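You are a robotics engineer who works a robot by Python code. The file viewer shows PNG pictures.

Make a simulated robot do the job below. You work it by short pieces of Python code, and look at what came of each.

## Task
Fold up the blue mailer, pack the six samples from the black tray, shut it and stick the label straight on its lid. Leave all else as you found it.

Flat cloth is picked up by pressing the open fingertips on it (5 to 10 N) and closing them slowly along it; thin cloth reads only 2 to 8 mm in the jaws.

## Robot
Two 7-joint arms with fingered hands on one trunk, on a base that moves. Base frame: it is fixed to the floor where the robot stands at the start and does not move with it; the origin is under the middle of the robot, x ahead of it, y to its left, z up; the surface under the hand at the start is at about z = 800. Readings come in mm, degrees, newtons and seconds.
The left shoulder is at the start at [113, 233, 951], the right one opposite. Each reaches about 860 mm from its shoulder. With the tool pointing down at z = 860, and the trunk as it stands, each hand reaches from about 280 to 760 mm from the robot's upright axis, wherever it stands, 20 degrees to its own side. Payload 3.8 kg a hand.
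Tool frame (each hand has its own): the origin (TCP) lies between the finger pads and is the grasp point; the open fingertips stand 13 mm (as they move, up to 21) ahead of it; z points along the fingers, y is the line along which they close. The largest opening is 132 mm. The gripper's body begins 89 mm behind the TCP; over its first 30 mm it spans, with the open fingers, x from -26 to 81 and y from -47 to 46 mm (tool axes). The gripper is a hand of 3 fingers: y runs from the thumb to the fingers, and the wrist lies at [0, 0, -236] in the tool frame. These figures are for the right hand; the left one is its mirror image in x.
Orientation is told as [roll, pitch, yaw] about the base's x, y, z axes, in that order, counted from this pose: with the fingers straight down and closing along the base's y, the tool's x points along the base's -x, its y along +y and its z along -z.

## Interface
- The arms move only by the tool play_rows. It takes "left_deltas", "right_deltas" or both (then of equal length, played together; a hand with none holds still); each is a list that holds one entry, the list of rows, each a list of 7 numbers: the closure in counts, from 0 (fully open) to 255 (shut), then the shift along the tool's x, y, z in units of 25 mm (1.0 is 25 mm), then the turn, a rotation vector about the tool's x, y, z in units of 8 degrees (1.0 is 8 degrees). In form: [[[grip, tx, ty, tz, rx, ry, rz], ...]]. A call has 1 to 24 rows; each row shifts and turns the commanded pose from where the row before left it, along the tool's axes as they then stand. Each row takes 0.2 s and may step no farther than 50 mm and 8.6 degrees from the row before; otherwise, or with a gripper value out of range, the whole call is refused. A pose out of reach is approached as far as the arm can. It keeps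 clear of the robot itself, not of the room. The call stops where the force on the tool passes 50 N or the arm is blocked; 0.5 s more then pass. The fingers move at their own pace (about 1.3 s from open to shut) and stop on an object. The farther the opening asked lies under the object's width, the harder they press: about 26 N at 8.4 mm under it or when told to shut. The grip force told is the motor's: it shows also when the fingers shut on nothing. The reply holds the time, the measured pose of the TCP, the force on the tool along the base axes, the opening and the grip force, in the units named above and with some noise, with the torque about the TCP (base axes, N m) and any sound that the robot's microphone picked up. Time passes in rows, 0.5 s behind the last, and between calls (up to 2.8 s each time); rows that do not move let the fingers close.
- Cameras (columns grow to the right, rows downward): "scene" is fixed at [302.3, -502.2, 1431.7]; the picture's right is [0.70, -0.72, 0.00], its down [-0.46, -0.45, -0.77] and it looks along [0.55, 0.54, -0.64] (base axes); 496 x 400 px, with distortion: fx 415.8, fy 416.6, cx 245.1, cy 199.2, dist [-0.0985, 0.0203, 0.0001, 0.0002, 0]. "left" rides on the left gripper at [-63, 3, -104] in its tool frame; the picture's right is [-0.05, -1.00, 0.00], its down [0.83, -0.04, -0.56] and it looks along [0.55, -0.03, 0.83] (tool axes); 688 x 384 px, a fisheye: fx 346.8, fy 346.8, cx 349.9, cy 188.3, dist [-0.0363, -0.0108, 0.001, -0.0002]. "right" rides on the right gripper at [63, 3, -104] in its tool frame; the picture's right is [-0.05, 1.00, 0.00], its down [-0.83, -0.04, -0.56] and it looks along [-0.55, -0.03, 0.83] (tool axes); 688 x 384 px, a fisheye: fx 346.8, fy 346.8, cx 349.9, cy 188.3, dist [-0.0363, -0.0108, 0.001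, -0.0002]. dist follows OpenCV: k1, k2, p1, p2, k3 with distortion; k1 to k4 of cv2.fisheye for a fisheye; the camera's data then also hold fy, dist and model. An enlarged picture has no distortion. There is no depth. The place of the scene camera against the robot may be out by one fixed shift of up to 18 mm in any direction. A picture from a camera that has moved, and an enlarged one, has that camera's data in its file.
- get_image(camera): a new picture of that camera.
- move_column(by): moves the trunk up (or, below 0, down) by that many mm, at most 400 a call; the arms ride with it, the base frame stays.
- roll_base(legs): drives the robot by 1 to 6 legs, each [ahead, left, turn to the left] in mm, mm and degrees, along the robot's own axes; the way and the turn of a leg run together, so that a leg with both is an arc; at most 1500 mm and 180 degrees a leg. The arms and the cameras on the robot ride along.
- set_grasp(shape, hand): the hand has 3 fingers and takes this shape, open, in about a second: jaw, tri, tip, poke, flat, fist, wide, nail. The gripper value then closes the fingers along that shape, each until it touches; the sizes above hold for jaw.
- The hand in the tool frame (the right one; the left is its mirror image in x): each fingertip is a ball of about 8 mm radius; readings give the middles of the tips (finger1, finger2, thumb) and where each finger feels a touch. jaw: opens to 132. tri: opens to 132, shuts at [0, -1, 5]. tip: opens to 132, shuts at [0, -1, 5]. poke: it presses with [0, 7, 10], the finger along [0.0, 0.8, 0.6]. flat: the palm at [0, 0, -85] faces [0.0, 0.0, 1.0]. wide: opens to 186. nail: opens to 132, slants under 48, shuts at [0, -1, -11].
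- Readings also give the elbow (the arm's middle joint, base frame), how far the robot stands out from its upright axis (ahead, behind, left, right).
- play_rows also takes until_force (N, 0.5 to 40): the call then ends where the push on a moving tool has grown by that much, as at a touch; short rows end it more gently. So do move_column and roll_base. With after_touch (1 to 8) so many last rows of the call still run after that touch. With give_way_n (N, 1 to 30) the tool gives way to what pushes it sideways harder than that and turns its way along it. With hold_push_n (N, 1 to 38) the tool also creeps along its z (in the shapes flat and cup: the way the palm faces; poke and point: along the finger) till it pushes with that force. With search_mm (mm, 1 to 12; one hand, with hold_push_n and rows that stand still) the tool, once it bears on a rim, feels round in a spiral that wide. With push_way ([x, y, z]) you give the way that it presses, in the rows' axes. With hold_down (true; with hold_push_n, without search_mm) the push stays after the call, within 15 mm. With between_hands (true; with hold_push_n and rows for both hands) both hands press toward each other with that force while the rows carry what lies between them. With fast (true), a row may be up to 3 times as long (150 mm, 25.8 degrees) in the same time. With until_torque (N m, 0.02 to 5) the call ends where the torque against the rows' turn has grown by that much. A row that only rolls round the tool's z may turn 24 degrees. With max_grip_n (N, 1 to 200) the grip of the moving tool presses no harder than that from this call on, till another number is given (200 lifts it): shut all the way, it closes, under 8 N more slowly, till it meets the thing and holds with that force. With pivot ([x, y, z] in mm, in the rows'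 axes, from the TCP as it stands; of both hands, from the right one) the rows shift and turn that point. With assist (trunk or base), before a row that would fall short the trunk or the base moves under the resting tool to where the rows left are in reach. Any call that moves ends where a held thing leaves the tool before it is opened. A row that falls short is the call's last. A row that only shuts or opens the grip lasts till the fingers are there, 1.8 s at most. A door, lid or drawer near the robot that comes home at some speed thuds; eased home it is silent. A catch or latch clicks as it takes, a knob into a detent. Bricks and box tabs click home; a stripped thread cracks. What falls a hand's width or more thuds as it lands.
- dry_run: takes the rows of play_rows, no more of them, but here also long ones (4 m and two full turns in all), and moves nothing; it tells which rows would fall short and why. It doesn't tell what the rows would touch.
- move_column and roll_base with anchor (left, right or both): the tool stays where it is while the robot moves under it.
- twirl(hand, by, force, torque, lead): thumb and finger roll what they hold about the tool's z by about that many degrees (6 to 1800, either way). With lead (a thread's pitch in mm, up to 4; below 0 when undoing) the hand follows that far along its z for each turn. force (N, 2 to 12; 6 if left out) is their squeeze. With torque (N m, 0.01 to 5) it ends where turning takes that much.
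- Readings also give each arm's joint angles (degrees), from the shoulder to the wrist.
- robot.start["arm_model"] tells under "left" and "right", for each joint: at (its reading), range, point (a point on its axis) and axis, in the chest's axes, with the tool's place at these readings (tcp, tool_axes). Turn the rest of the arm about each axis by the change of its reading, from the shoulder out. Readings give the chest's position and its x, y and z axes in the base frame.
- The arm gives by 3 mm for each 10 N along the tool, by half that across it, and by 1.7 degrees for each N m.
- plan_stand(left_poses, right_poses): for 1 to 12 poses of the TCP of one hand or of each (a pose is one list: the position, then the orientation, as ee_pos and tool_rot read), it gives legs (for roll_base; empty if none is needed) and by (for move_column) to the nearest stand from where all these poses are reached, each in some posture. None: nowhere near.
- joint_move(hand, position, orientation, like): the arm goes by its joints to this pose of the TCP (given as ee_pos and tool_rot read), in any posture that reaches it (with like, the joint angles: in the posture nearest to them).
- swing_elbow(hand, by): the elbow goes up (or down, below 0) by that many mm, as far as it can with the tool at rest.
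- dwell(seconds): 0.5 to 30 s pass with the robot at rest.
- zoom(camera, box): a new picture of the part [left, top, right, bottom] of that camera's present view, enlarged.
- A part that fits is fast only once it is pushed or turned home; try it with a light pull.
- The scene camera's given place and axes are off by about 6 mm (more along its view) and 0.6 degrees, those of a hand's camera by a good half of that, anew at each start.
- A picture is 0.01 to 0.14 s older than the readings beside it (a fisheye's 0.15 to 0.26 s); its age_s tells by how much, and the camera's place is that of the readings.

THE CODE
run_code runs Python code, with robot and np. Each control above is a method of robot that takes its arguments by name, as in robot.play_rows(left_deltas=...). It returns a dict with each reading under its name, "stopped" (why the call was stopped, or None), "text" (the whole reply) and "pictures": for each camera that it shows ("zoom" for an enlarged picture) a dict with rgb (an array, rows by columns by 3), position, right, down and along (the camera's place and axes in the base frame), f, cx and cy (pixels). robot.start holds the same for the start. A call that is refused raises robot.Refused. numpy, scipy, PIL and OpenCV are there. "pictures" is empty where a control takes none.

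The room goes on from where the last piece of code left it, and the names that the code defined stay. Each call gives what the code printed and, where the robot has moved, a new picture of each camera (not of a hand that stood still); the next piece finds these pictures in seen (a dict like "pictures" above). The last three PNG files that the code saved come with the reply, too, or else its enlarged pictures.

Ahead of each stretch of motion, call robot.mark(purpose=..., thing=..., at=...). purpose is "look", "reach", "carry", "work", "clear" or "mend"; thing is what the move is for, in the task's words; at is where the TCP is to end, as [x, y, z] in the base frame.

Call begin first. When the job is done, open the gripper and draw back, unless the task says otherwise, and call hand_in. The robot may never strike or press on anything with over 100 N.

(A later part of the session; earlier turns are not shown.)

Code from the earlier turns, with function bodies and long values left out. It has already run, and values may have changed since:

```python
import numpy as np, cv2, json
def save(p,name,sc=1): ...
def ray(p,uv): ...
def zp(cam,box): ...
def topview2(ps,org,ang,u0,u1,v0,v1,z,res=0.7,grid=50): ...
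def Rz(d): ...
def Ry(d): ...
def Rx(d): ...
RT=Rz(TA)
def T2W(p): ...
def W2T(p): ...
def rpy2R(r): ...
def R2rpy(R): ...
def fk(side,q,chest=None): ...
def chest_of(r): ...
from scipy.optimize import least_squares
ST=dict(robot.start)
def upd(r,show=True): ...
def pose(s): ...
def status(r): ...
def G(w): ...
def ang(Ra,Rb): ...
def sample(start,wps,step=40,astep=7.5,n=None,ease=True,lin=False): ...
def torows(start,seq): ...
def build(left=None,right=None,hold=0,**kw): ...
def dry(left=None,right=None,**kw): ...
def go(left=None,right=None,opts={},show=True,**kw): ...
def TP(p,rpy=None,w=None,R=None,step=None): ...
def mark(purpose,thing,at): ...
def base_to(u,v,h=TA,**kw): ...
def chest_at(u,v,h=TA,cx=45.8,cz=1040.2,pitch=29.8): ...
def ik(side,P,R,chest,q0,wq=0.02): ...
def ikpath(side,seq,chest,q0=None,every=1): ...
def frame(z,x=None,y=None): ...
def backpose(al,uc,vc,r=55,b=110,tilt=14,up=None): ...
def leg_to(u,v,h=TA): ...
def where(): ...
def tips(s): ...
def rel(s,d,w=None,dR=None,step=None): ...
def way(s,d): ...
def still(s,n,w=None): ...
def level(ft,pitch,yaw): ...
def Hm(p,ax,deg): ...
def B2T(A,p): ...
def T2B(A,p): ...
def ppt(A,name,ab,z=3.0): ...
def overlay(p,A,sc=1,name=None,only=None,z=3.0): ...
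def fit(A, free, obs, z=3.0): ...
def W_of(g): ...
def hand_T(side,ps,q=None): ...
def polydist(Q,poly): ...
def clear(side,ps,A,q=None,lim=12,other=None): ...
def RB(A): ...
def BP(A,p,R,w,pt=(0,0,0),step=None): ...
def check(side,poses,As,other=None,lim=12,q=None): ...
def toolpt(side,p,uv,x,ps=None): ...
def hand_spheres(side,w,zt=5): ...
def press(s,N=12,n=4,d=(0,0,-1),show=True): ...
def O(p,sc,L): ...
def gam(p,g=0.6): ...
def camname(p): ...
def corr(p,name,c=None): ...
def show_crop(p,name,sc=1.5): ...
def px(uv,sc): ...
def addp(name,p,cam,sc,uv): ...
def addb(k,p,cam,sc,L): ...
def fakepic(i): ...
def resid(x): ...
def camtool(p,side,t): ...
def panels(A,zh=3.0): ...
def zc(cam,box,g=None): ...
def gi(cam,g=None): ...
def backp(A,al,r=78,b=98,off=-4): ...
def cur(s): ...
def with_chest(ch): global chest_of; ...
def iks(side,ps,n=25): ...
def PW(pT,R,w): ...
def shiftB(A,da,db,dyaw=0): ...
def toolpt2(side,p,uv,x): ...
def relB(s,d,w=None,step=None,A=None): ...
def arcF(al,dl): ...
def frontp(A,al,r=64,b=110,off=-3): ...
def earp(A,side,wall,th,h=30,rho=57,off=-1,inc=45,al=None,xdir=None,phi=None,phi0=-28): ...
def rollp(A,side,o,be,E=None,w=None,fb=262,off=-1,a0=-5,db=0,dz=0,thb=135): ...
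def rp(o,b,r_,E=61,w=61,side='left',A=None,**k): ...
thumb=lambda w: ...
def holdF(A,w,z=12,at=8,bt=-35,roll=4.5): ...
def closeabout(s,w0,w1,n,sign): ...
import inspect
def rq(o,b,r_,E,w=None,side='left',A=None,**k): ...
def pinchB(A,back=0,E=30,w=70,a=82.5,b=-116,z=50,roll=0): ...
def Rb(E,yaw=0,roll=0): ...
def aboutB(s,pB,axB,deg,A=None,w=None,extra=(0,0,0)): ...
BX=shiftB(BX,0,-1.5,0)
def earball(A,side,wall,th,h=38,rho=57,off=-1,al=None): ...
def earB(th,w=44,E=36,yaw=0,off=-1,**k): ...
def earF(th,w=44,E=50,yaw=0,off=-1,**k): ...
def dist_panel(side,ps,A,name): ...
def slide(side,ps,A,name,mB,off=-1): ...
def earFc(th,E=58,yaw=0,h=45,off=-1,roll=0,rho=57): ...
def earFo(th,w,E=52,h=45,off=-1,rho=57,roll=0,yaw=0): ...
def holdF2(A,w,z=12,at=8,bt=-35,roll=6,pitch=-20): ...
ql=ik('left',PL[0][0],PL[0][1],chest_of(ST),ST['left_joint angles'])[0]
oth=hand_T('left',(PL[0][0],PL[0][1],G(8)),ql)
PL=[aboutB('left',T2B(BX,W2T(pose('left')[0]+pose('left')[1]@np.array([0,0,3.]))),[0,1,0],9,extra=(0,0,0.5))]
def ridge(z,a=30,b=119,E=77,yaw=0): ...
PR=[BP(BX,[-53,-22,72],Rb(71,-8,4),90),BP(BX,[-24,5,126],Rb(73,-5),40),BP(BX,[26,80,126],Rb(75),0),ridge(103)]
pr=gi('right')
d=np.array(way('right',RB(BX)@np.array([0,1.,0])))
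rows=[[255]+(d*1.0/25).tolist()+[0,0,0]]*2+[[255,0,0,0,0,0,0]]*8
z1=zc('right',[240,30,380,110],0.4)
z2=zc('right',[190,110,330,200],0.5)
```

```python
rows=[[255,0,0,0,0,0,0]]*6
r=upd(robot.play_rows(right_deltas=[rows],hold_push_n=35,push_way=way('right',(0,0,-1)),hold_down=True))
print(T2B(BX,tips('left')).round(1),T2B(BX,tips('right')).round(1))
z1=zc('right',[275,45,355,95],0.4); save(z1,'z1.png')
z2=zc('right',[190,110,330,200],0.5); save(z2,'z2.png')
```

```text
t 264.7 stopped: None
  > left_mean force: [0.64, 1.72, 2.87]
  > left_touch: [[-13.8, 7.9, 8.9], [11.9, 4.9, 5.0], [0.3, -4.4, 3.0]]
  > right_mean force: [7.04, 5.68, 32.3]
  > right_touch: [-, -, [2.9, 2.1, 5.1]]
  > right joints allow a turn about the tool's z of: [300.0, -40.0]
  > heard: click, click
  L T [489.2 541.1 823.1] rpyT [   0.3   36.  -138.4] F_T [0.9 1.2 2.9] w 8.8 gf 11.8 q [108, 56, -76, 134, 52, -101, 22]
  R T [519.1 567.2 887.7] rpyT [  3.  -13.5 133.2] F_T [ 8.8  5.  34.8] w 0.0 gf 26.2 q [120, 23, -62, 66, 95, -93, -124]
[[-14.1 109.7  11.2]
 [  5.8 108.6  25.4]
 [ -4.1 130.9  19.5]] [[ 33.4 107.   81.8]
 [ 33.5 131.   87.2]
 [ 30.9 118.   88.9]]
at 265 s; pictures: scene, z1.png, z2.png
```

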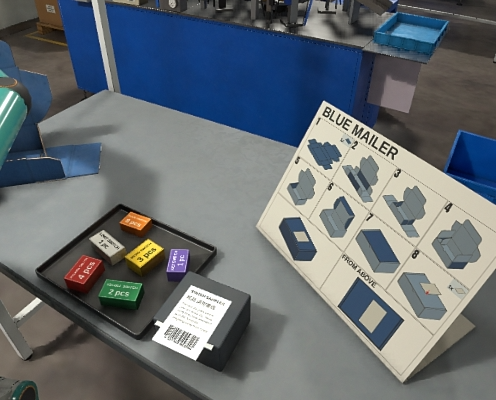

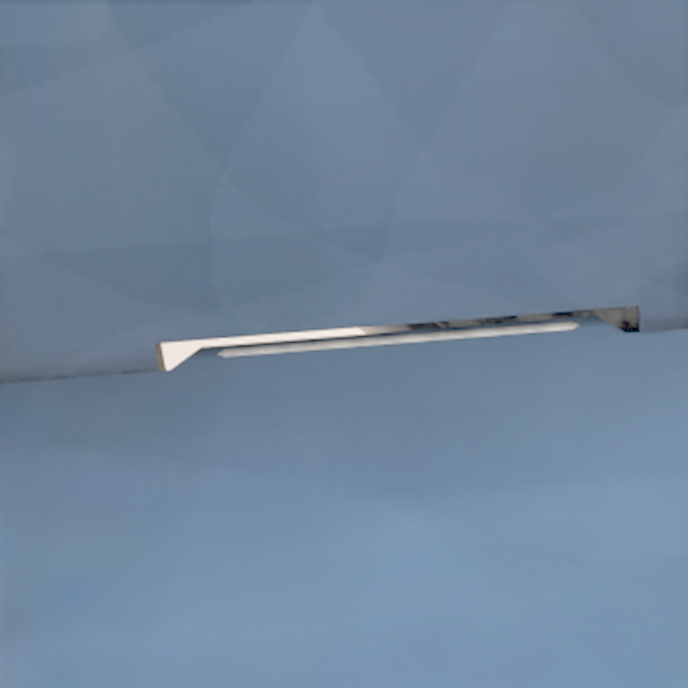

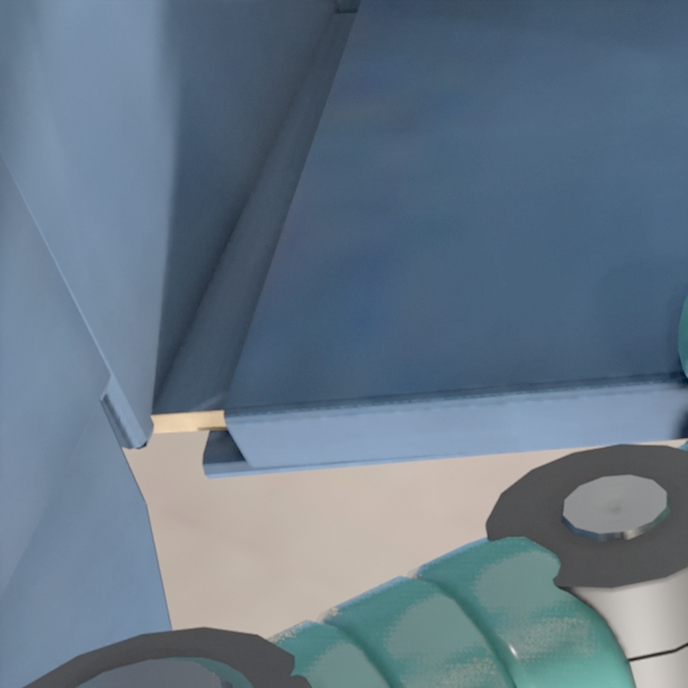

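```python
BX.update(F=85,B=84,iL=180,oL=90,eFR=0,eBR=77)
ths=[-12,10,30,50,70,90,110,128,144]
PF=[earFc(t,E=np.interp(t,[0,90],[60,54]),roll=np.interp(t,[0,70,144],[-14,0,4]),h=42) for t in ths]
def above(ps,dz,w=None): return (ps[0]+np.array([0,0,dz]),ps[1],ps[2] if w is None else G(w))
T0=[BP(BX,[28,105,135],Rb(75,0,2),0),BP(BX,[-40,-60,150],Rb(66,0,-6),0),above(PF[0],62)]
oth=hand_T('left',(*pose('left'),G(8)),ST['left_joint angles'])
q=check('right',T0+PF,[BX]*4+[dict(BX,eFR=t) for t in ths[1:]],lim=12,other=oth)
for t,p in zip(ths,PF): print(t,dist_panel('right',p,dict(BX,eFR=t),'eFR'))
r=dry(right=T0+PF,step=30)
```

```text
0 [ 28. 105. 135.]  [123, 26, -59, 68, 98, -96, -124] []
1 [-40. -60. 150.]  [105, 60, -45, 103, 104, -90, -127] []
2 [-125. -174.  107.]  [80, 96, -39, 121, 119, -67, -152] []
3 [-125. -174.   45.]  [74, 94, -43, 122, 113, -59, -154] ['eFR/th 10']
4 [ -98. -184.   47.]  [78, 89, -44, 114, 114, -65, -156] ['eFR/thtip 4', 'eFR/th -1']
5 [ -72. -182.   49.]  [83, 82, -46, 106, 115, -72, -156] ['eFR/thtip 2', 'eFR/th -1']
6 [ -51. -173.   51.]  [87, 76, -48, 98, 115, -78, -155] ['eFR/f-tip -1', 'eFR/th 3']
7 [ -37. -161.   52.]  [90, 71, -50, 92, 116, -81, -154] ['eFR/f-tip -1', 'eFR/f- 11']
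8 [ -28. -143.   53.]  [91, 68, -50, 90, 116, -82, -153] ['eFR/f-tip -1', 'eFR/f- 8']
9 [ -25. -123.   53.]  [93, 65, -51, 90, 116, -82, -150] ['eFR/f-tip -1', 'eFR/f- 5', 'eBR/th 3']
10 [ -29. -103.   53.]  [94, 64, -52, 92, 115, -81, -147] ['eFR/f-tip -1', 'eFR/f- -0', 'eBR/th 10']
11 [-35. -90.  52.]  [94, 63, -52, 94, 115, -80, -144] ['F/f+ 10', 'eFR/f-tip 1', 'eFR/f- -1']
-12 (np.float64(-1.2171943192543235), 'th', array([-147.19990022, -188.23468711,   -8.32410772]))
10 (np.float64(-1.3939025670658776), 'th', array([-146.53709135, -194.20464609,   -7.20062235]))
30 (np.float64(-1.084265943105743), 'th', array([-145.11419411, -198.90596183,   -7.01782595]))
50 (np.float64(-1.2359235876409667), 'f-tip', array([-130.472095  , -171.09323221,   -6.76407641]))
70 (np.float64(-1.116172504517646), 'f-tip', array([-130.83687464, -174.10498828,   -6.8838275 ]))
90 (np.float64(-1.1204186802067646), 'f-tip', array([-131.08303724, -177.34698094,   -6.87958132]))
110 (np.float64(-1.0834954859340975), 'f-tip', array([-131.11278645, -180.70962153,   -6.91650451]))
128 (np.float64(-1.02566795224309), 'f-tip', array([-131.1370916 , -183.54162903,   -6.97433205]))
144 (np.float64(-1.1537997200589327), 'f-', array([-153.22325929, -167.59115076,   -8.67937759]))
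dry 22 rows: every row is in reach
right fingertips at the last pose, as now bent (base frame): [[518.0, 496.0, 838.0], [502.0, 507.0, 852.0], [511.0, 499.0, 849.0]]
at 265 s; pictures: scene
```

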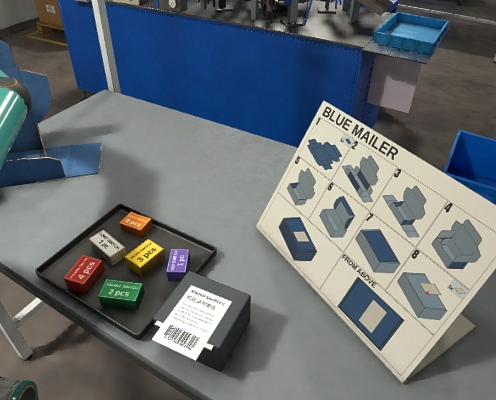

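```python
PF=[earFc(t,E=np.interp(t,[0,90],[60,54]),roll=np.interp(t,[0,70,144],[-14,0,4]),h=42,rho=np.interp(t,[30,70],[48,57])) for t in ths]
T0=[BP(BX,[28,108,132],Rb(75,0,2),0),BP(BX,[-40,-60,145],Rb(66,0,-6),0),above(PF[0],62)]
mark('reach','blue mailer: front right ear',PF[0][0])
go(right=T0,step=42)
mark('work','blue mailer: hold it down',pose('left')[0])
r=upd(robot.play_rows(left_deltas=still('left',5),hold_push_n=22,push_way=way('left',(0,0,-1)),hold_down=True,max_grip_n=22))
print(T2B(BX,tips('left')).round(1),T2B(BX,tips('right')).round(1))
pr=gi('right'); overlay(pr,BX,2,'ov.png')
```

```text
t 267.4 stopped: None
  > left_touch: [[-12.9, 7.5, 7.4], [11.9, 5.1, 4.9], [0.0, -3.7, 3.2]]
  > right joints allow a turn about the tool's z of: [320.0, -30.0]
  L T [489.5 541.2 822.9] rpyT [   0.3   35.9 -138.5] F_T [ 0.2 -1.   3.4] w 8.8 gf 12.0 q [108, 56, -76, 134, 52, -101, 22]
  R T [601.  252.  903.2] rpyT [-14.9 -28.7 141.6] F_T [ 0.7 -0.6  0.2] w 0.0 gf 25.7 q [74, 92, -30, 122, 116, -71, -148]
t 268.6 stopped: None
  > left_mean force: [-0.61, 0.24, 17.17]
  > left_touch: [[-15.2, 6.8, 10.2], [10.0, 3.9, 4.1], [-0.4, -4.8, 3.2]]
  > right_mean force: [-0.06, 0.03, -0.16]
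  > left joints allow a turn about the tool's z of: [230.0, -160.0]
  L T [488.6 541.1 822.4] rpyT [   1.    36.6 -138. ] F_T [-1.   1.2 22.4] w 9.2 gf 22.0 q [107, 56, -76, 135, 51, -101, 23]
  R T [601.5 250.3 903.3] rpyT [-14.8 -28.7 141.5] F_T [ 0.1  0.2 -0.1] w 0.0 gf 25.6 q [74, 91, -30, 122, 116, -71, -148]
[[-14.9 111.7  11.5]
 [  5.4 110.9  25.9]
 [ -4.  131.9  18.8]] [[-125.  -176.3   94.4]
 [-127.5 -155.1  104.9]
 [-128.7 -166.9  102.1]]
at 269 s; pictures: scene, right, ov.png
```

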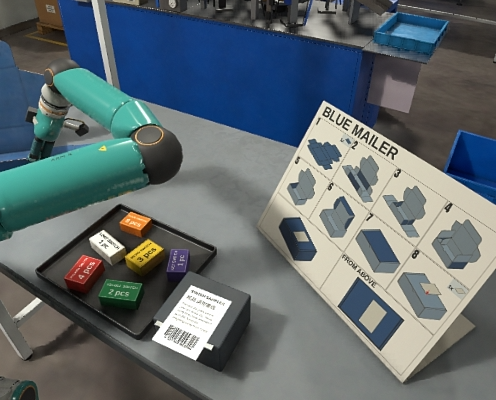

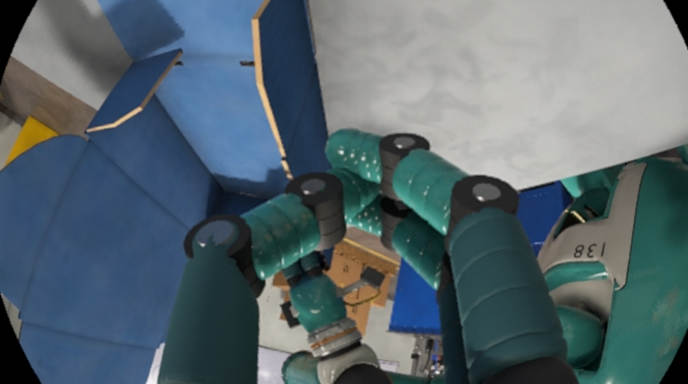

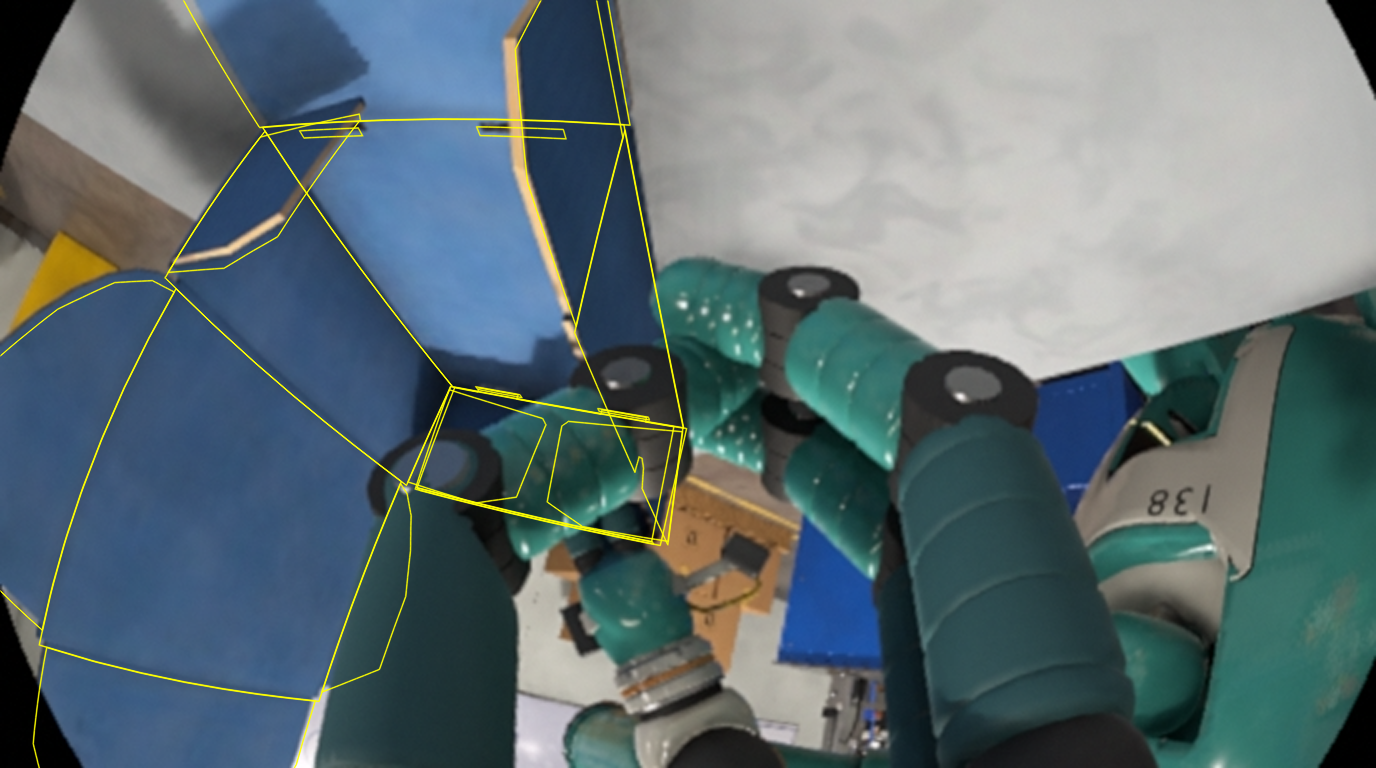

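```python
BX['eBR']=74
mark('work','blue mailer: front right ear',PF[-1][0])
go(right=PF,step=22)
print(T2B(BX,tips('left')).round(1),T2B(BX,tips('right')).round(1))
pr=gi('right'); overlay(pr,dict(BX,eFR=144),2,'ov.png')
```

```text
t 272.2 stopped: None
  > left_touch: [[-15.0, 7.0, 9.6], [11.1, 4.7, 4.6], [-0.1, -4.8, 2.7]]
  > right_touch: [-, [-13.4, 27.5, -11.1], -]
  > right joints allow a turn about the tool's z of: [330.0, -30.0]
  L T [488.7 541.1 822.3] rpyT [   1.    36.6 -138. ] F_T [-0.8  1.  21.8] w 9.3 gf 22.1 q [107, 56, -76, 134, 51, -100, 23]
  R T [615.2 372.  854.9] rpyT [  4.5 -36.1 131.4] F_T [0.1 0.1 0.4] w 0.0 gf 25.6 q [89, 60, -45, 93, 111, -84, -143]
[[-14.9 111.6  11.4]
 [  5.4 110.9  25.8]
 [ -3.9 131.8  18.7]] [[-33.9 -95.8  43.4]
 [-33.  -76.6  58. ]
 [-33.7 -88.3  53.3]]
at 272 s; pictures: scene, right, ov.png
```

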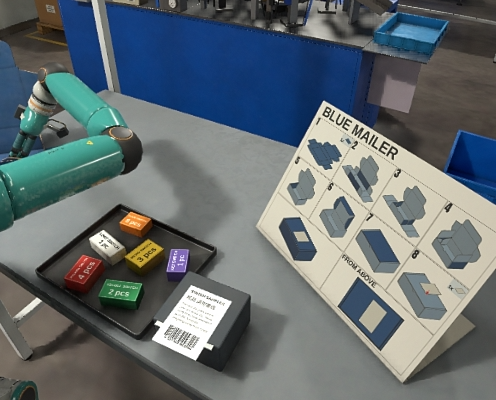

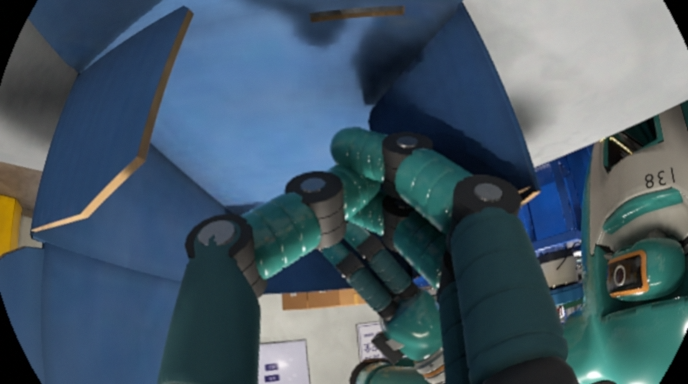

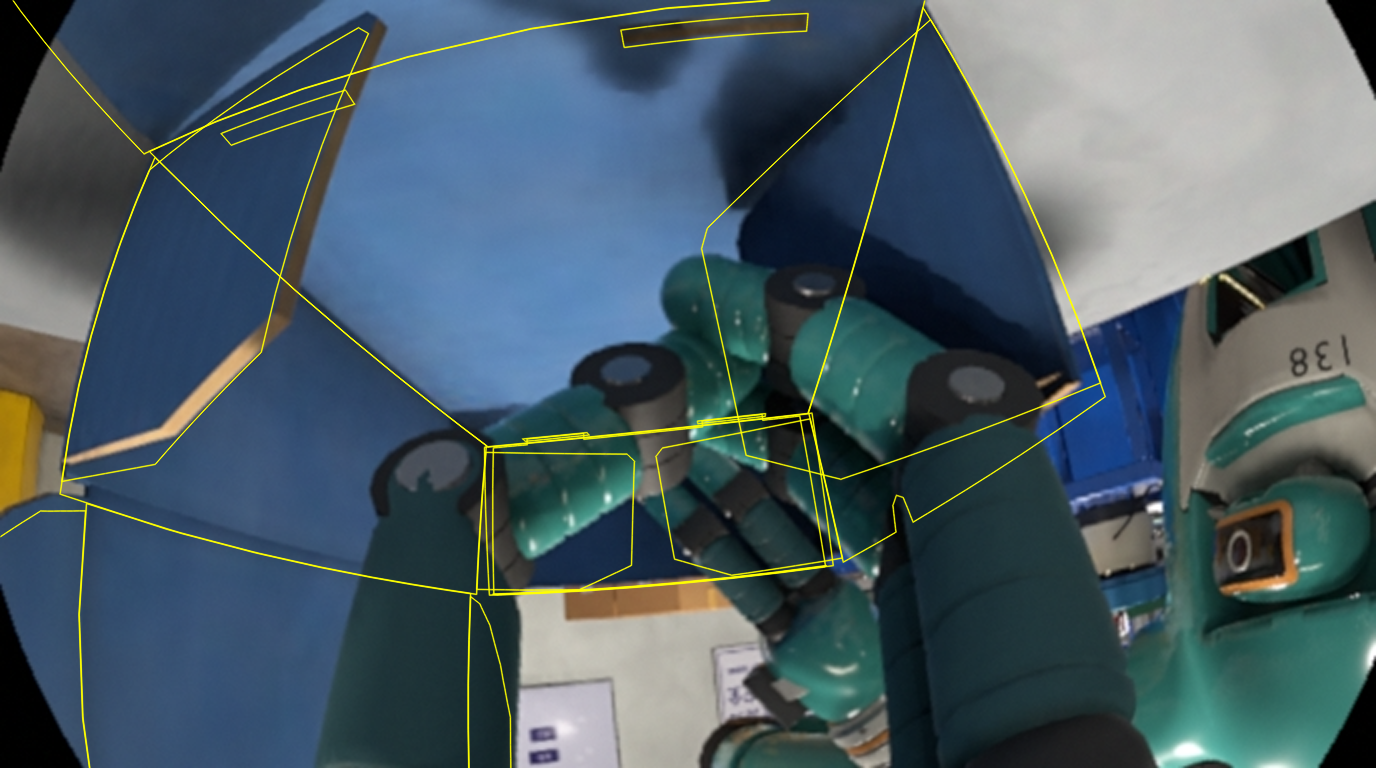

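```python
def earBc(th,E=50,yaw=0,h=42,off=-1,roll=-12,rho=57):
    p,m=earball(BX,'right','B',th,off=off,h=h,rho=rho); ps=BP(BX,p,Rb(E,yaw,roll),0,pt=(0,0,4))
    return slide('right',ps,dict(BX,eBR=th),'eBR',m,off)
PF2=[earFc(t,E=54,roll=r_,h=42) for t,r_ in((150,7),(156,10))]
tb=[62,85,105,125,143,158]
PB2=[earBc(t,E=52,roll=np.interp(t,[62,110,158],[0,-4,-14])) for t in tb]
mid=[BP(BX,[-28,-98,85],Rb(54,0,6),0),BP(BX,[-5,-145,100],Rb(53,0,2),0),BP(BX,[14,-172,75],Rb(52,0,0),0)]
check('right',PF2+mid+PB2,[dict(BX,eFR=150),dict(BX,eFR=156),dict(BX,eFR=135),dict(BX,eFR=85),dict(BX,eFR=85)]+[dict(BX,eFR=85,eBR=max(t,72)) for t in tb],lim=12,other=oth)
for t,p in zip(tb,PB2): print(t,dist_panel('right',p,dict(BX,eBR=t),'eBR'))
```

```text
0 [-39. -85.  52.]  [90, 59, -46, 92, 112, -86, -141] ['F/f+ 7', 'eFR/f-tip 1', 'eFR/f- -1']
1 [-44. -80.  52.]  [91, 58, -46, 91, 113, -88, -139] ['F/f+ 5', 'eFR/f-tip 2', 'eFR/f- -1']
2 [-28. -98.  85.]  [94, 60, -44, 89, 114, -89, -142] []
3 [  -5. -145.  100.]  [94, 62, -42, 82, 114, -92, -151] []
4 [  14. -172.   75.]  [92, 61, -43, 75, 113, -91, -159] ['eBR/f-tip 11']
5 [  44. -168.   52.]  [95, 55, -45, 65, 110, -91, -164] ['eBR/f-tip 8']
6 [  30. -148.   54.]  [92, 58, -44, 74, 110, -87, -160] ['eBR/f-tip -1', 'eBR/f- 8']
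7 [  26. -127.   54.]  [91, 58, -43, 80, 109, -84, -156] ['eFR/f- 8', 'eBR/f-tip -1']
8 [  30. -104.   54.]  [90, 57, -43, 84, 107, -80, -154] ['eFR/f+ -0', 'eBR/f-tip -1', 'eBR/th 7']
9 [ 41. -86.  52.]  [90, 56, -44, 86, 104, -76, -154] ['lid/th 10', 'eFR/f+ 0', 'eBR/f-tip -1', 'eBR/th -1', 'wR/th 10']
10 [ 48. -78.  52.]  [90, 55, -44, 87, 102, -73, -154] ['B/th 10', 'lid/th 5', 'eFR/f+ 7', 'eBR/thtip 2', 'eBR/th -1', 'wR/th 6']
62 (np.float64(-1.3741384014940188), 'f-tip', array([ 130.8698386 , -177.79951274,   -6.6258616 ]))
85 (np.float64(-1.1207853320977073), 'f-tip', array([ 130.75369542, -181.81806356,   -6.87921467]))
105 (np.float64(-1.0489272644315868), 'f-tip', array([ 130.64564425, -184.98396367,   -6.95107274]))
125 (np.float64(-1.2803236015508368), 'f-tip', array([ 130.39467733, -187.58587523,   -6.7196764 ]))
143 (np.float64(-1.0800042910336671), 'th', array([ 153.2849024 , -154.89042374,   -9.23025802]))
158 (np.float64(-1.1548127858212691), 'th', array([ 154.02082177, -156.2787854 ,   -9.03289534]))
at 272 s; pictures: none, as the robot has not moved
```

```python
tb=[62,85,105,125,143,157]
PB2=[earBc(t,E=52,roll=np.interp(t,[62,125,143,157],[0,-1,-6,-11])) for t in tb]
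mark('work','blue mailer: right ears',PB2[-1][0])
go(right=PF2,n=None,step=5) if False else None
go(right=PF2,step=5,ease=False,show=False)
pr0=gi('right')
go(right=mid+PB2,step=22)
print(T2B(BX,tips('left')).round(1),T2B(BX,tips('right')).round(1))
overlay(pr0,dict(BX,eFR=156),2,'ov0.png')
pr=gi('right'); overlay(pr,dict(BX,eFR=85,eBR=157),2,'ov.png')
```

```text
t 276.6 stopped: None
  > left_touch: [[-13.8, 6.9, 8.5], [10.7, 4.4, 4.6], [0.2, -5.1, 2.6]]
  > right_touch: [-, -, [1.3, -31.0, -20.9]]
  > right joints allow a turn about the tool's z of: [350.0, -20.0]
  L T [488.8 541.  822.2] rpyT [   1.    36.6 -138. ] F_T [ 0.   0.5 20.7] w 9.8 gf 21.9 q [107, 56, -76, 135, 51, -101, 23]
  R T [666.3 434.9 851.9] rpyT [-13.8 -37.4 142. ] F_T [-0.4 -1.2  0.2] w 0.0 gf 18.8 q [91, 54, -44, 85, 103, -76, -153]
[[-14.8 111.5  11.3]
 [  5.5 110.8  25.7]
 [ -3.9 131.7  18.6]] [[ 47.9 -85.2  39.6]
 [ 44.4 -67.   55.5]
 [ 46.  -78.   50.6]]
at 277 s; pictures: scene, right, ov0.png, ov.png
```

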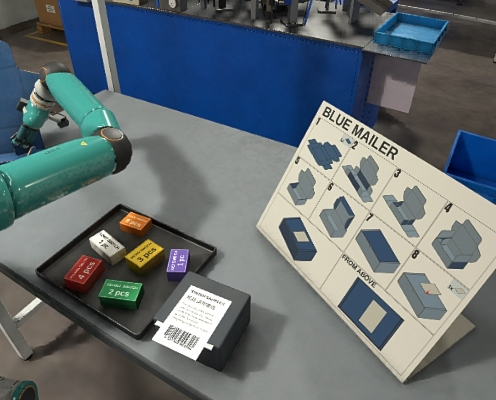

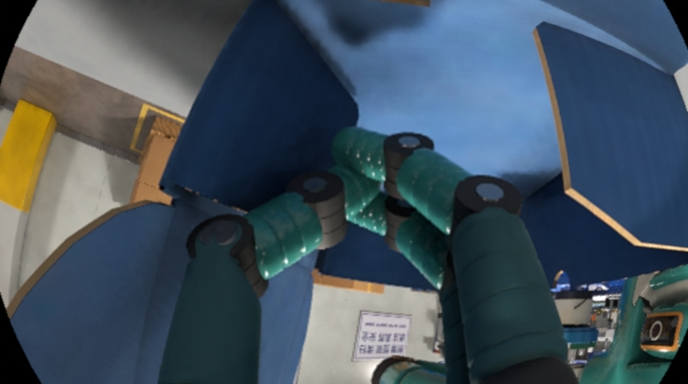

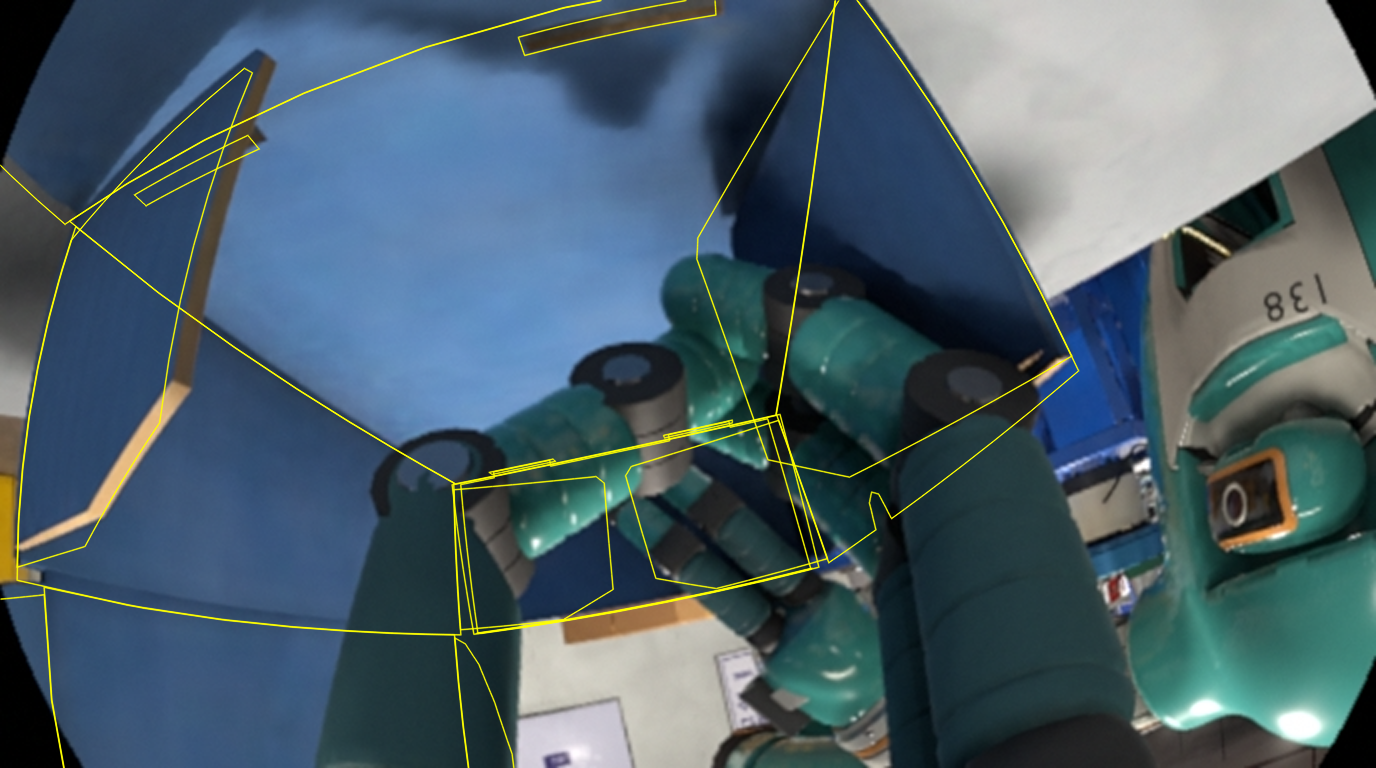

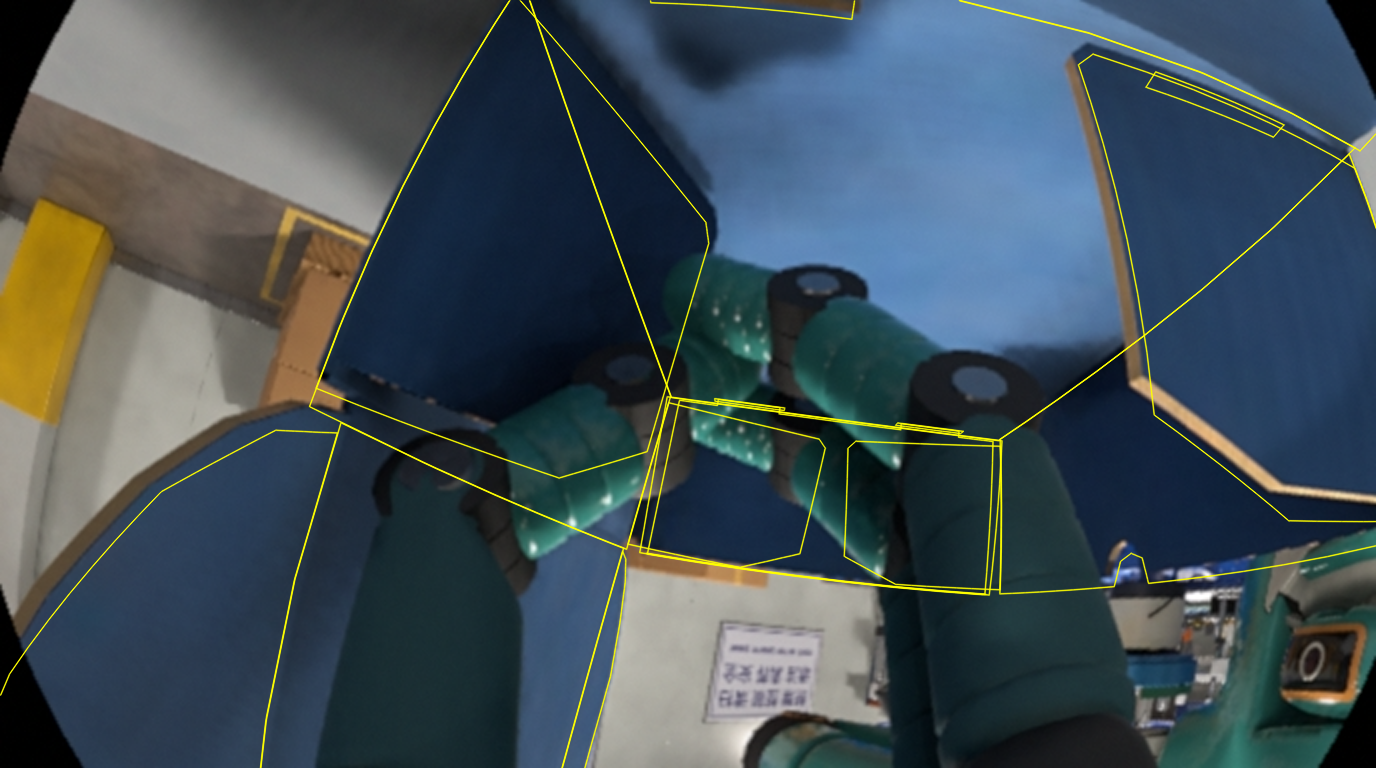

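```python
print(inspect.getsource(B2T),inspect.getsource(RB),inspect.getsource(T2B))
BX.update(eFR=85,eBR=84)
BN=dict(BX,u=575.,v=425.,yaw=29.3)
def inbox(s,A):
    P,R=pose(s); return T2B(A,W2T(P)),RB(A).T@RT.T@R
pB,RBl=inbox('left',BX); print(pB,RBl.round(2))
def lefttilt(f,ang,dz=0):
    A={**BX,**{k:BX[k]+(BN[k]-BX[k])*f for k in('u','v','yaw')}}
    c=np.array([pB[0],121,18.]); Rr=Rx(-ang); p=c+Rr@(pB-c)+np.array([0,6*ang/32,1.5*ang/32+dz])
    ps=BP(A,p,Rr@RBl,0); return ps
PL=[lefttilt(0,10),lefttilt(0.15,20),lefttilt(0.55,28),lefttilt(1,32)]
q=ST['left_joint angles']
for ps in PL:
    q,e,ea=ik('left',ps[0],ps[1],chest_of(ST),q); print(W2T(ps[0]).round(),round(e),round(ea),q.round())
r=dry(left=PL)
# right hand under the panel, box tipped by t degrees
def under(t,r_=62,gap=0,out=0,E=22,w=66,a0=-25):
    L=127.5+206+r_+out; ball=np.array([a0,127.5-L*np.cos(np.radians(t))-(8+gap)*np.sin(np.radians(t)),L*np.sin(np.radians(t))-(8+gap)*np.cos(np.radians(t))])
    e=np.radians(E); R=frame([0,np.cos(e),-np.sin(e)],x=[-1,0,0]); return BP(BN,ball,R,w,pt=(0,w/2+8,5))
q=ST['right_joint angles']
WR=[BP(BX,[32,-100,118],Rb(54,0,-6),0),BP(BN,[0,-260,190],Rz(-35)@Rb(50),30),under(19,out=55,gap=-25,E=32),under(16,out=40,gap=10),under(16,gap=8)]
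sq=sample(cur('right'),WR)
check('right',sq,dict(BN,oR=30),lim=15)
r=dry(right=WR)
```

```text
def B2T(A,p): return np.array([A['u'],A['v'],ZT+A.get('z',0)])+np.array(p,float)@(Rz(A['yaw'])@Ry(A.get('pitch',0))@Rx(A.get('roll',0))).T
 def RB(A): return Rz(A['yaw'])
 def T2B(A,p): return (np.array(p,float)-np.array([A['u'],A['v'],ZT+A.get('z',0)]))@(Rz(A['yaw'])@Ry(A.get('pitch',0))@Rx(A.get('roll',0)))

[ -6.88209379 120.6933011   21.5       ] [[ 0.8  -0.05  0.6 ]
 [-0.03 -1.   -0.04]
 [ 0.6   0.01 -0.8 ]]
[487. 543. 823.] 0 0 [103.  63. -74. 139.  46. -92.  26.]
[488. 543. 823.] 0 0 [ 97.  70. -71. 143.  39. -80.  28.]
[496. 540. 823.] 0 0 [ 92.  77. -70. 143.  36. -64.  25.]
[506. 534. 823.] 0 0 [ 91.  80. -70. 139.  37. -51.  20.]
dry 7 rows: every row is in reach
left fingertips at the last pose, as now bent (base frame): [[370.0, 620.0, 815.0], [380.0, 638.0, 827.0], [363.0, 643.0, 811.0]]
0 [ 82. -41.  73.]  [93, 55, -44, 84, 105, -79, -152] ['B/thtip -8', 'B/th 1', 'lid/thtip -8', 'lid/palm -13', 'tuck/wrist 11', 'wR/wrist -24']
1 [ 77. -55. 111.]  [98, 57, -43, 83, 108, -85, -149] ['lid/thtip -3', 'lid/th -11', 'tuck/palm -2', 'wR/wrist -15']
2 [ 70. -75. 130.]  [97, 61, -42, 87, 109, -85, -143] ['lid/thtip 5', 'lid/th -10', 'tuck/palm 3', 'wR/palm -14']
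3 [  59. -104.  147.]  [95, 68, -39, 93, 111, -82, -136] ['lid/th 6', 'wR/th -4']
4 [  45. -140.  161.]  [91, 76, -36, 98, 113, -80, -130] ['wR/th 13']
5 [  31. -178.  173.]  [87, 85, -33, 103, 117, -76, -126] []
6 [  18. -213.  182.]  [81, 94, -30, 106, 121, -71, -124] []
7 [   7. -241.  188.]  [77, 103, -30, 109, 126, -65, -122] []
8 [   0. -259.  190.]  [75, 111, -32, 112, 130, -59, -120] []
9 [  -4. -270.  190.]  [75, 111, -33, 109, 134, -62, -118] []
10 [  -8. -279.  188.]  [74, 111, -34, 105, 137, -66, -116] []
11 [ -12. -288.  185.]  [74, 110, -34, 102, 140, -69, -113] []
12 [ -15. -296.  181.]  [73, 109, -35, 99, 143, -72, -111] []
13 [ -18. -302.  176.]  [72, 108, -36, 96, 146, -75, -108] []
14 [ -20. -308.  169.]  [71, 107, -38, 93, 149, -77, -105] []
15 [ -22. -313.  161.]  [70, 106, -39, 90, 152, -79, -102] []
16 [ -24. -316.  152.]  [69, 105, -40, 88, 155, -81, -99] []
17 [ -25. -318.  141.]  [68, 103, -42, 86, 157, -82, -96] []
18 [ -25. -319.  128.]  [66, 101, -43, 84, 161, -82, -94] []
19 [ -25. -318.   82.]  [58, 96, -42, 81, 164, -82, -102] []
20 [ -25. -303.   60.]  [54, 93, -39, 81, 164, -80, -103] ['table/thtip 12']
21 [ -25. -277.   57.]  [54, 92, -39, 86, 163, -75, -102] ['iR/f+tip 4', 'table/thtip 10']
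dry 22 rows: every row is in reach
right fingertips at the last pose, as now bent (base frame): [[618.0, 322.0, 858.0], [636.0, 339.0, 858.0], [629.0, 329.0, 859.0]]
at 281 s; pictures: scene
```

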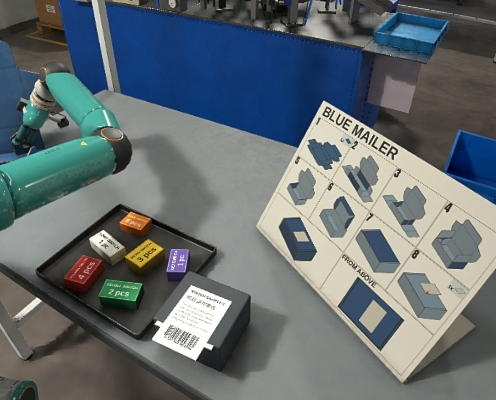

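```python
def under(t,r_=62,gap=0,out=0,E=22,w=66,a0=-25,yaw=-12,A=None):
    L=127.5+206+r_+out; ball=np.array([a0,127.5-L*np.cos(np.radians(t))-(8+gap)*np.sin(np.radians(t)),L*np.sin(np.radians(t))-(8+gap)*np.cos(np.radians(t))])
    e=np.radians(E); R=Rz(yaw)@frame([0,np.cos(e),-np.sin(e)],x=[-1,0,0]); return BP(A or BN,ball,R,w,pt=(0,w/2+8,5))
WR=[BP(BX,[30,-100,116],Rb(54,0,-6),0),BP(BN,[5,-250,175],Rz(-40)@Rb(52),30),under(17,out=55,gap=-10,E=28)]
q=ST['right_joint angles']
for ps in WR+[under(16,gap=8)]:
    q,e,ea=ik('right',ps[0],ps[1],chest_of(ST),q); pts=fk('right',q,chest_of(ST))[2]@RT; print(q.round(),round(e),'elbow',pts[3].round(),'wrist',pts[5].round())
mark('reach','blue mailer: right side panel',WR[-1][0])
go(right=WR,step=40,astep=8)
PL=[lefttilt(0.1,10),lefttilt(0.35,20),lefttilt(0.7,27),lefttilt(1,30)]
mark('work','blue mailer: tip it to lift the right panel',PL[-1][0])
go(left=PL,step=8,astep=4)
print(T2B(BN,tips('left')).round(1),T2B(BN,tips('right')).round(1))
pr=gi('right'); save(pr,'r.png',2)
```

```text
[  98.   57.  -43.   83.  108.  -86. -149.] 0 elbow [ 641.   33. 1011.] wrist [ 751.  294. 1107.]
[ 55.  83.   8. 114. 101. -84. -97.] 0 elbow [ 567. -162. 1002.] wrist [ 675.   66. 1162.]
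[ 30.  71.  21.  91. 127. -88. -66.] 0 elbow [ 513. -196.  922.] wrist [ 770.  -73. 1011.]
[ 29.  63.  17.  96. 125. -81. -68.] 0 elbow [ 497. -183.  877.] wrist [750. -40. 947.]
t 285.1 stopped: None
  > left_touch: [[-14.1, 6.8, 8.9], [11.0, 3.7, 4.7], [0.2, -5.0, 3.3]]
  > right hand out of reach, approached as far as the arm can: row 19 (row 19: joint 5 at its end (1 is at the shoulder); short by 11.0 mm and 6.0 degrees)
  > right joints allow a turn about the tool's z of: [270.0, -60.0]
  L T [488.9 541.  822. ] rpyT [   1.    36.6 -138. ] F_T [-0.1  0.8 21. ] w 9.9 gf 22.0 q [107, 56, -76, 135, 51, -101, 23]
  R T [709.1 129.4 919.6] rpyT [57.6 -7.4 21.9] F_T [-0.5 -0.2 -0.2] w 62.9 gf 0.1 q [122, 112, -108, 95, 165, -67, -104]
t 287.5 stopped: None
  > left_touch: [[-11.2, 4.9, 3.4], [11.9, 7.2, 3.4], [0.3, -3.9, 2.6]]
  > left joints allow a turn about the tool's z of: [250.0, -250.0]
  L T [504.3 533.1 820.9] rpyT [  36.1   31.7 -132.5] F_T [-2.2  1.6  6.7] w 9.8 gf 22.5 q [91, 78, -69, 140, 39, -55, 17]
  R T [709.4 129.9 919.3] rpyT [57.6 -7.4 21.9] F_T [0.4 0.5 0. ] w 63.2 gf 0.0 q [123, 112, -108, 95, 165, -67, -104]
[[-17.4 115.3  15.9]
 [  4.1 119.3  29.6]
 [ -7.  135.7  14.2]] [[ -39.5 -295.7  148.1]
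 [ -16.4 -299.4  150. ]
 [ -24.8 -342.    82.4]]
at 288 s; pictures: scene, right, left, r.png
```

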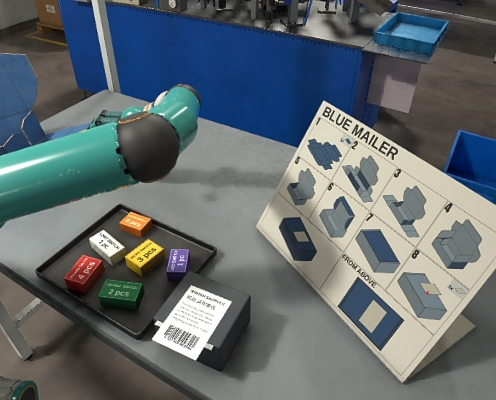

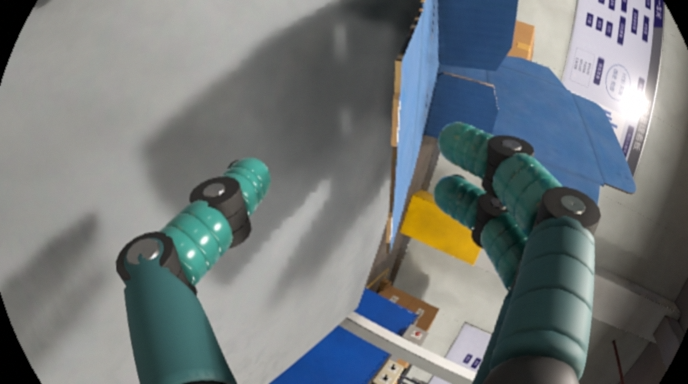

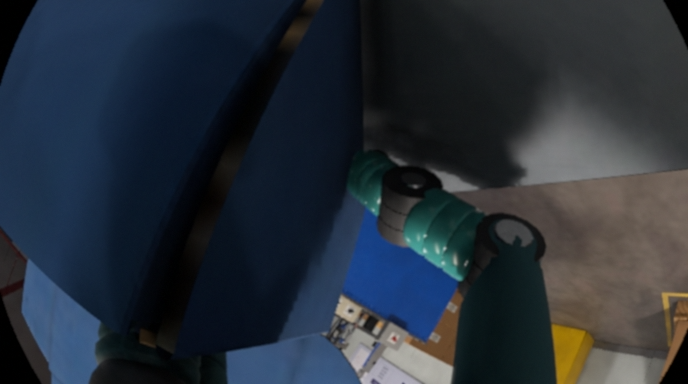

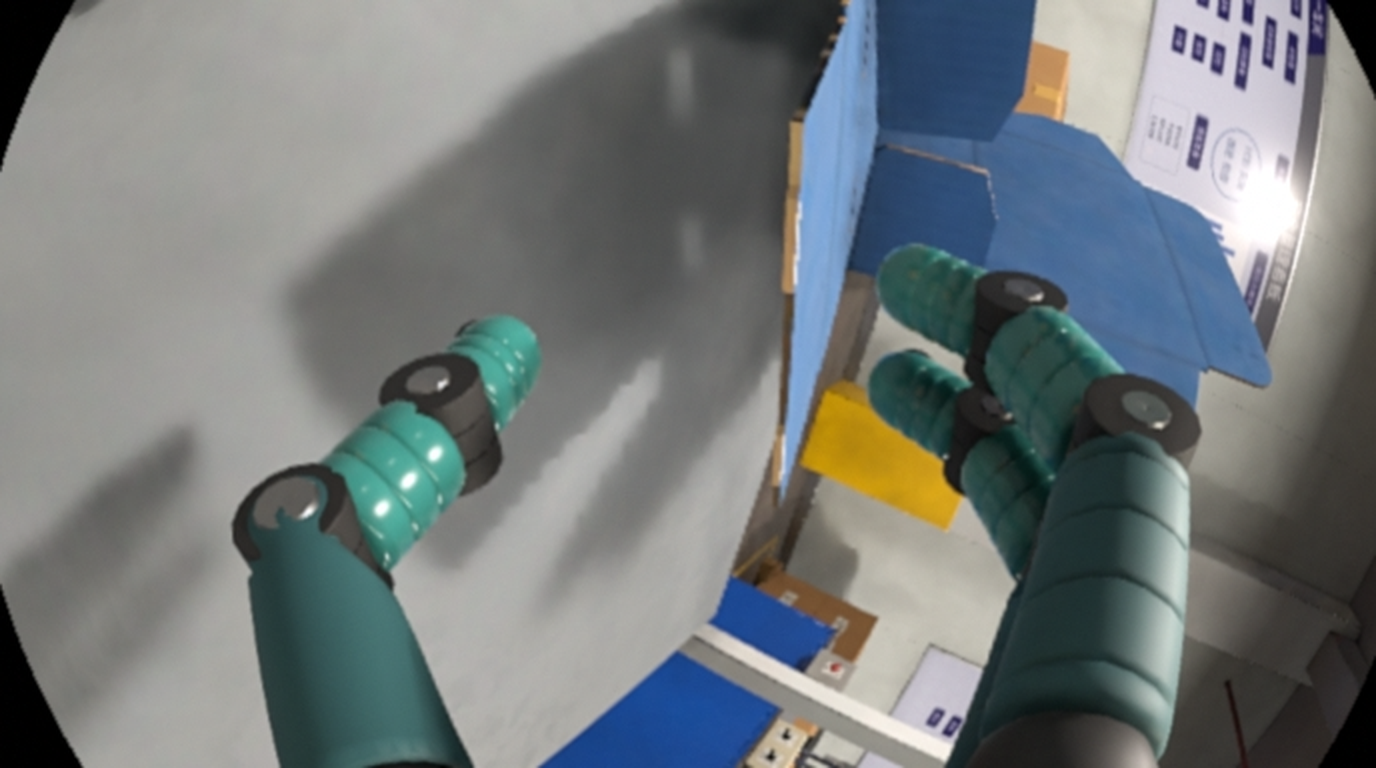

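```python
def tiltA(A,t):
    "box A tipped by t about its left bottom edge"
    d=np.array([0,127.5,0])-Rx(-t)@np.array([0,127.5,0]); dT=Rz(A['yaw'])@d
    return dict(A,u=A['u']+dT[0],v=A['v']+dT[1],z=d[2],roll=-t)
obs=O(pr,2,[('iR',(-76,-279),(803,120)),('iR',(-29,-282),(797,292)),('iR',(29,-282),(783,437)),('iR',(76,-279),(783,500)),('eFR',(-138.5,-198.7),(997,138)),('eFR',(-88,-198.7),(882,128)),('eBR',(138.5,-198.7),(988,174)),('eBR',(88,-198.7),(884,149))])
def f(x):
    B=tiltA(dict(BN,u=x[0],v=x[1],yaw=x[2],oR=x[4]),x[3]); res=[]
    for p,n,ab,uv in obs:
        W=T2W(ppt(B,n,ab,3)); d=W-np.array(p['position']); w=ray(p,uv); res+=list(d-w*(d@w))
    return res+[0.05*(x[0]-575),0.05*(x[1]-425)]
o=least_squares(f,[575,425,29,16,0]); print(o.x.round(1),np.linalg.norm(o.fun[:-2].reshape(-1,3),axis=1).round(1))
x=o.x; AT=tiltA(dict(BN,u=x[0],v=x[1],yaw=x[2],oR=x[4]),x[3])
overlay(pr,AT,2,'ov.png')
print(ST['right_elbow'],W2T(ST['right_elbow']))
print(T2B(BN,ppt(AT,'iR',(-25,-279),0)))
print(T2B(AT,tips('left')).round(1))
```

```text
[580.9 429.9  33.   14.7   1.3] [0.6 0.8 1.8 1.5 1.5 1.5 1.9 0.2]
[544.9, -71.9, 1121.0] [ 513.05964796 -197.11777604 1121.        ]
[-2.36665661e-01 -2.64521989e+02  1.06506219e+02]
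[[-17.5 111.6  12.3]
 [  4.2 110.7  26.2]
 [ -5.7 131.1  15.6]]
at 288 s; pictures: ov.png
```

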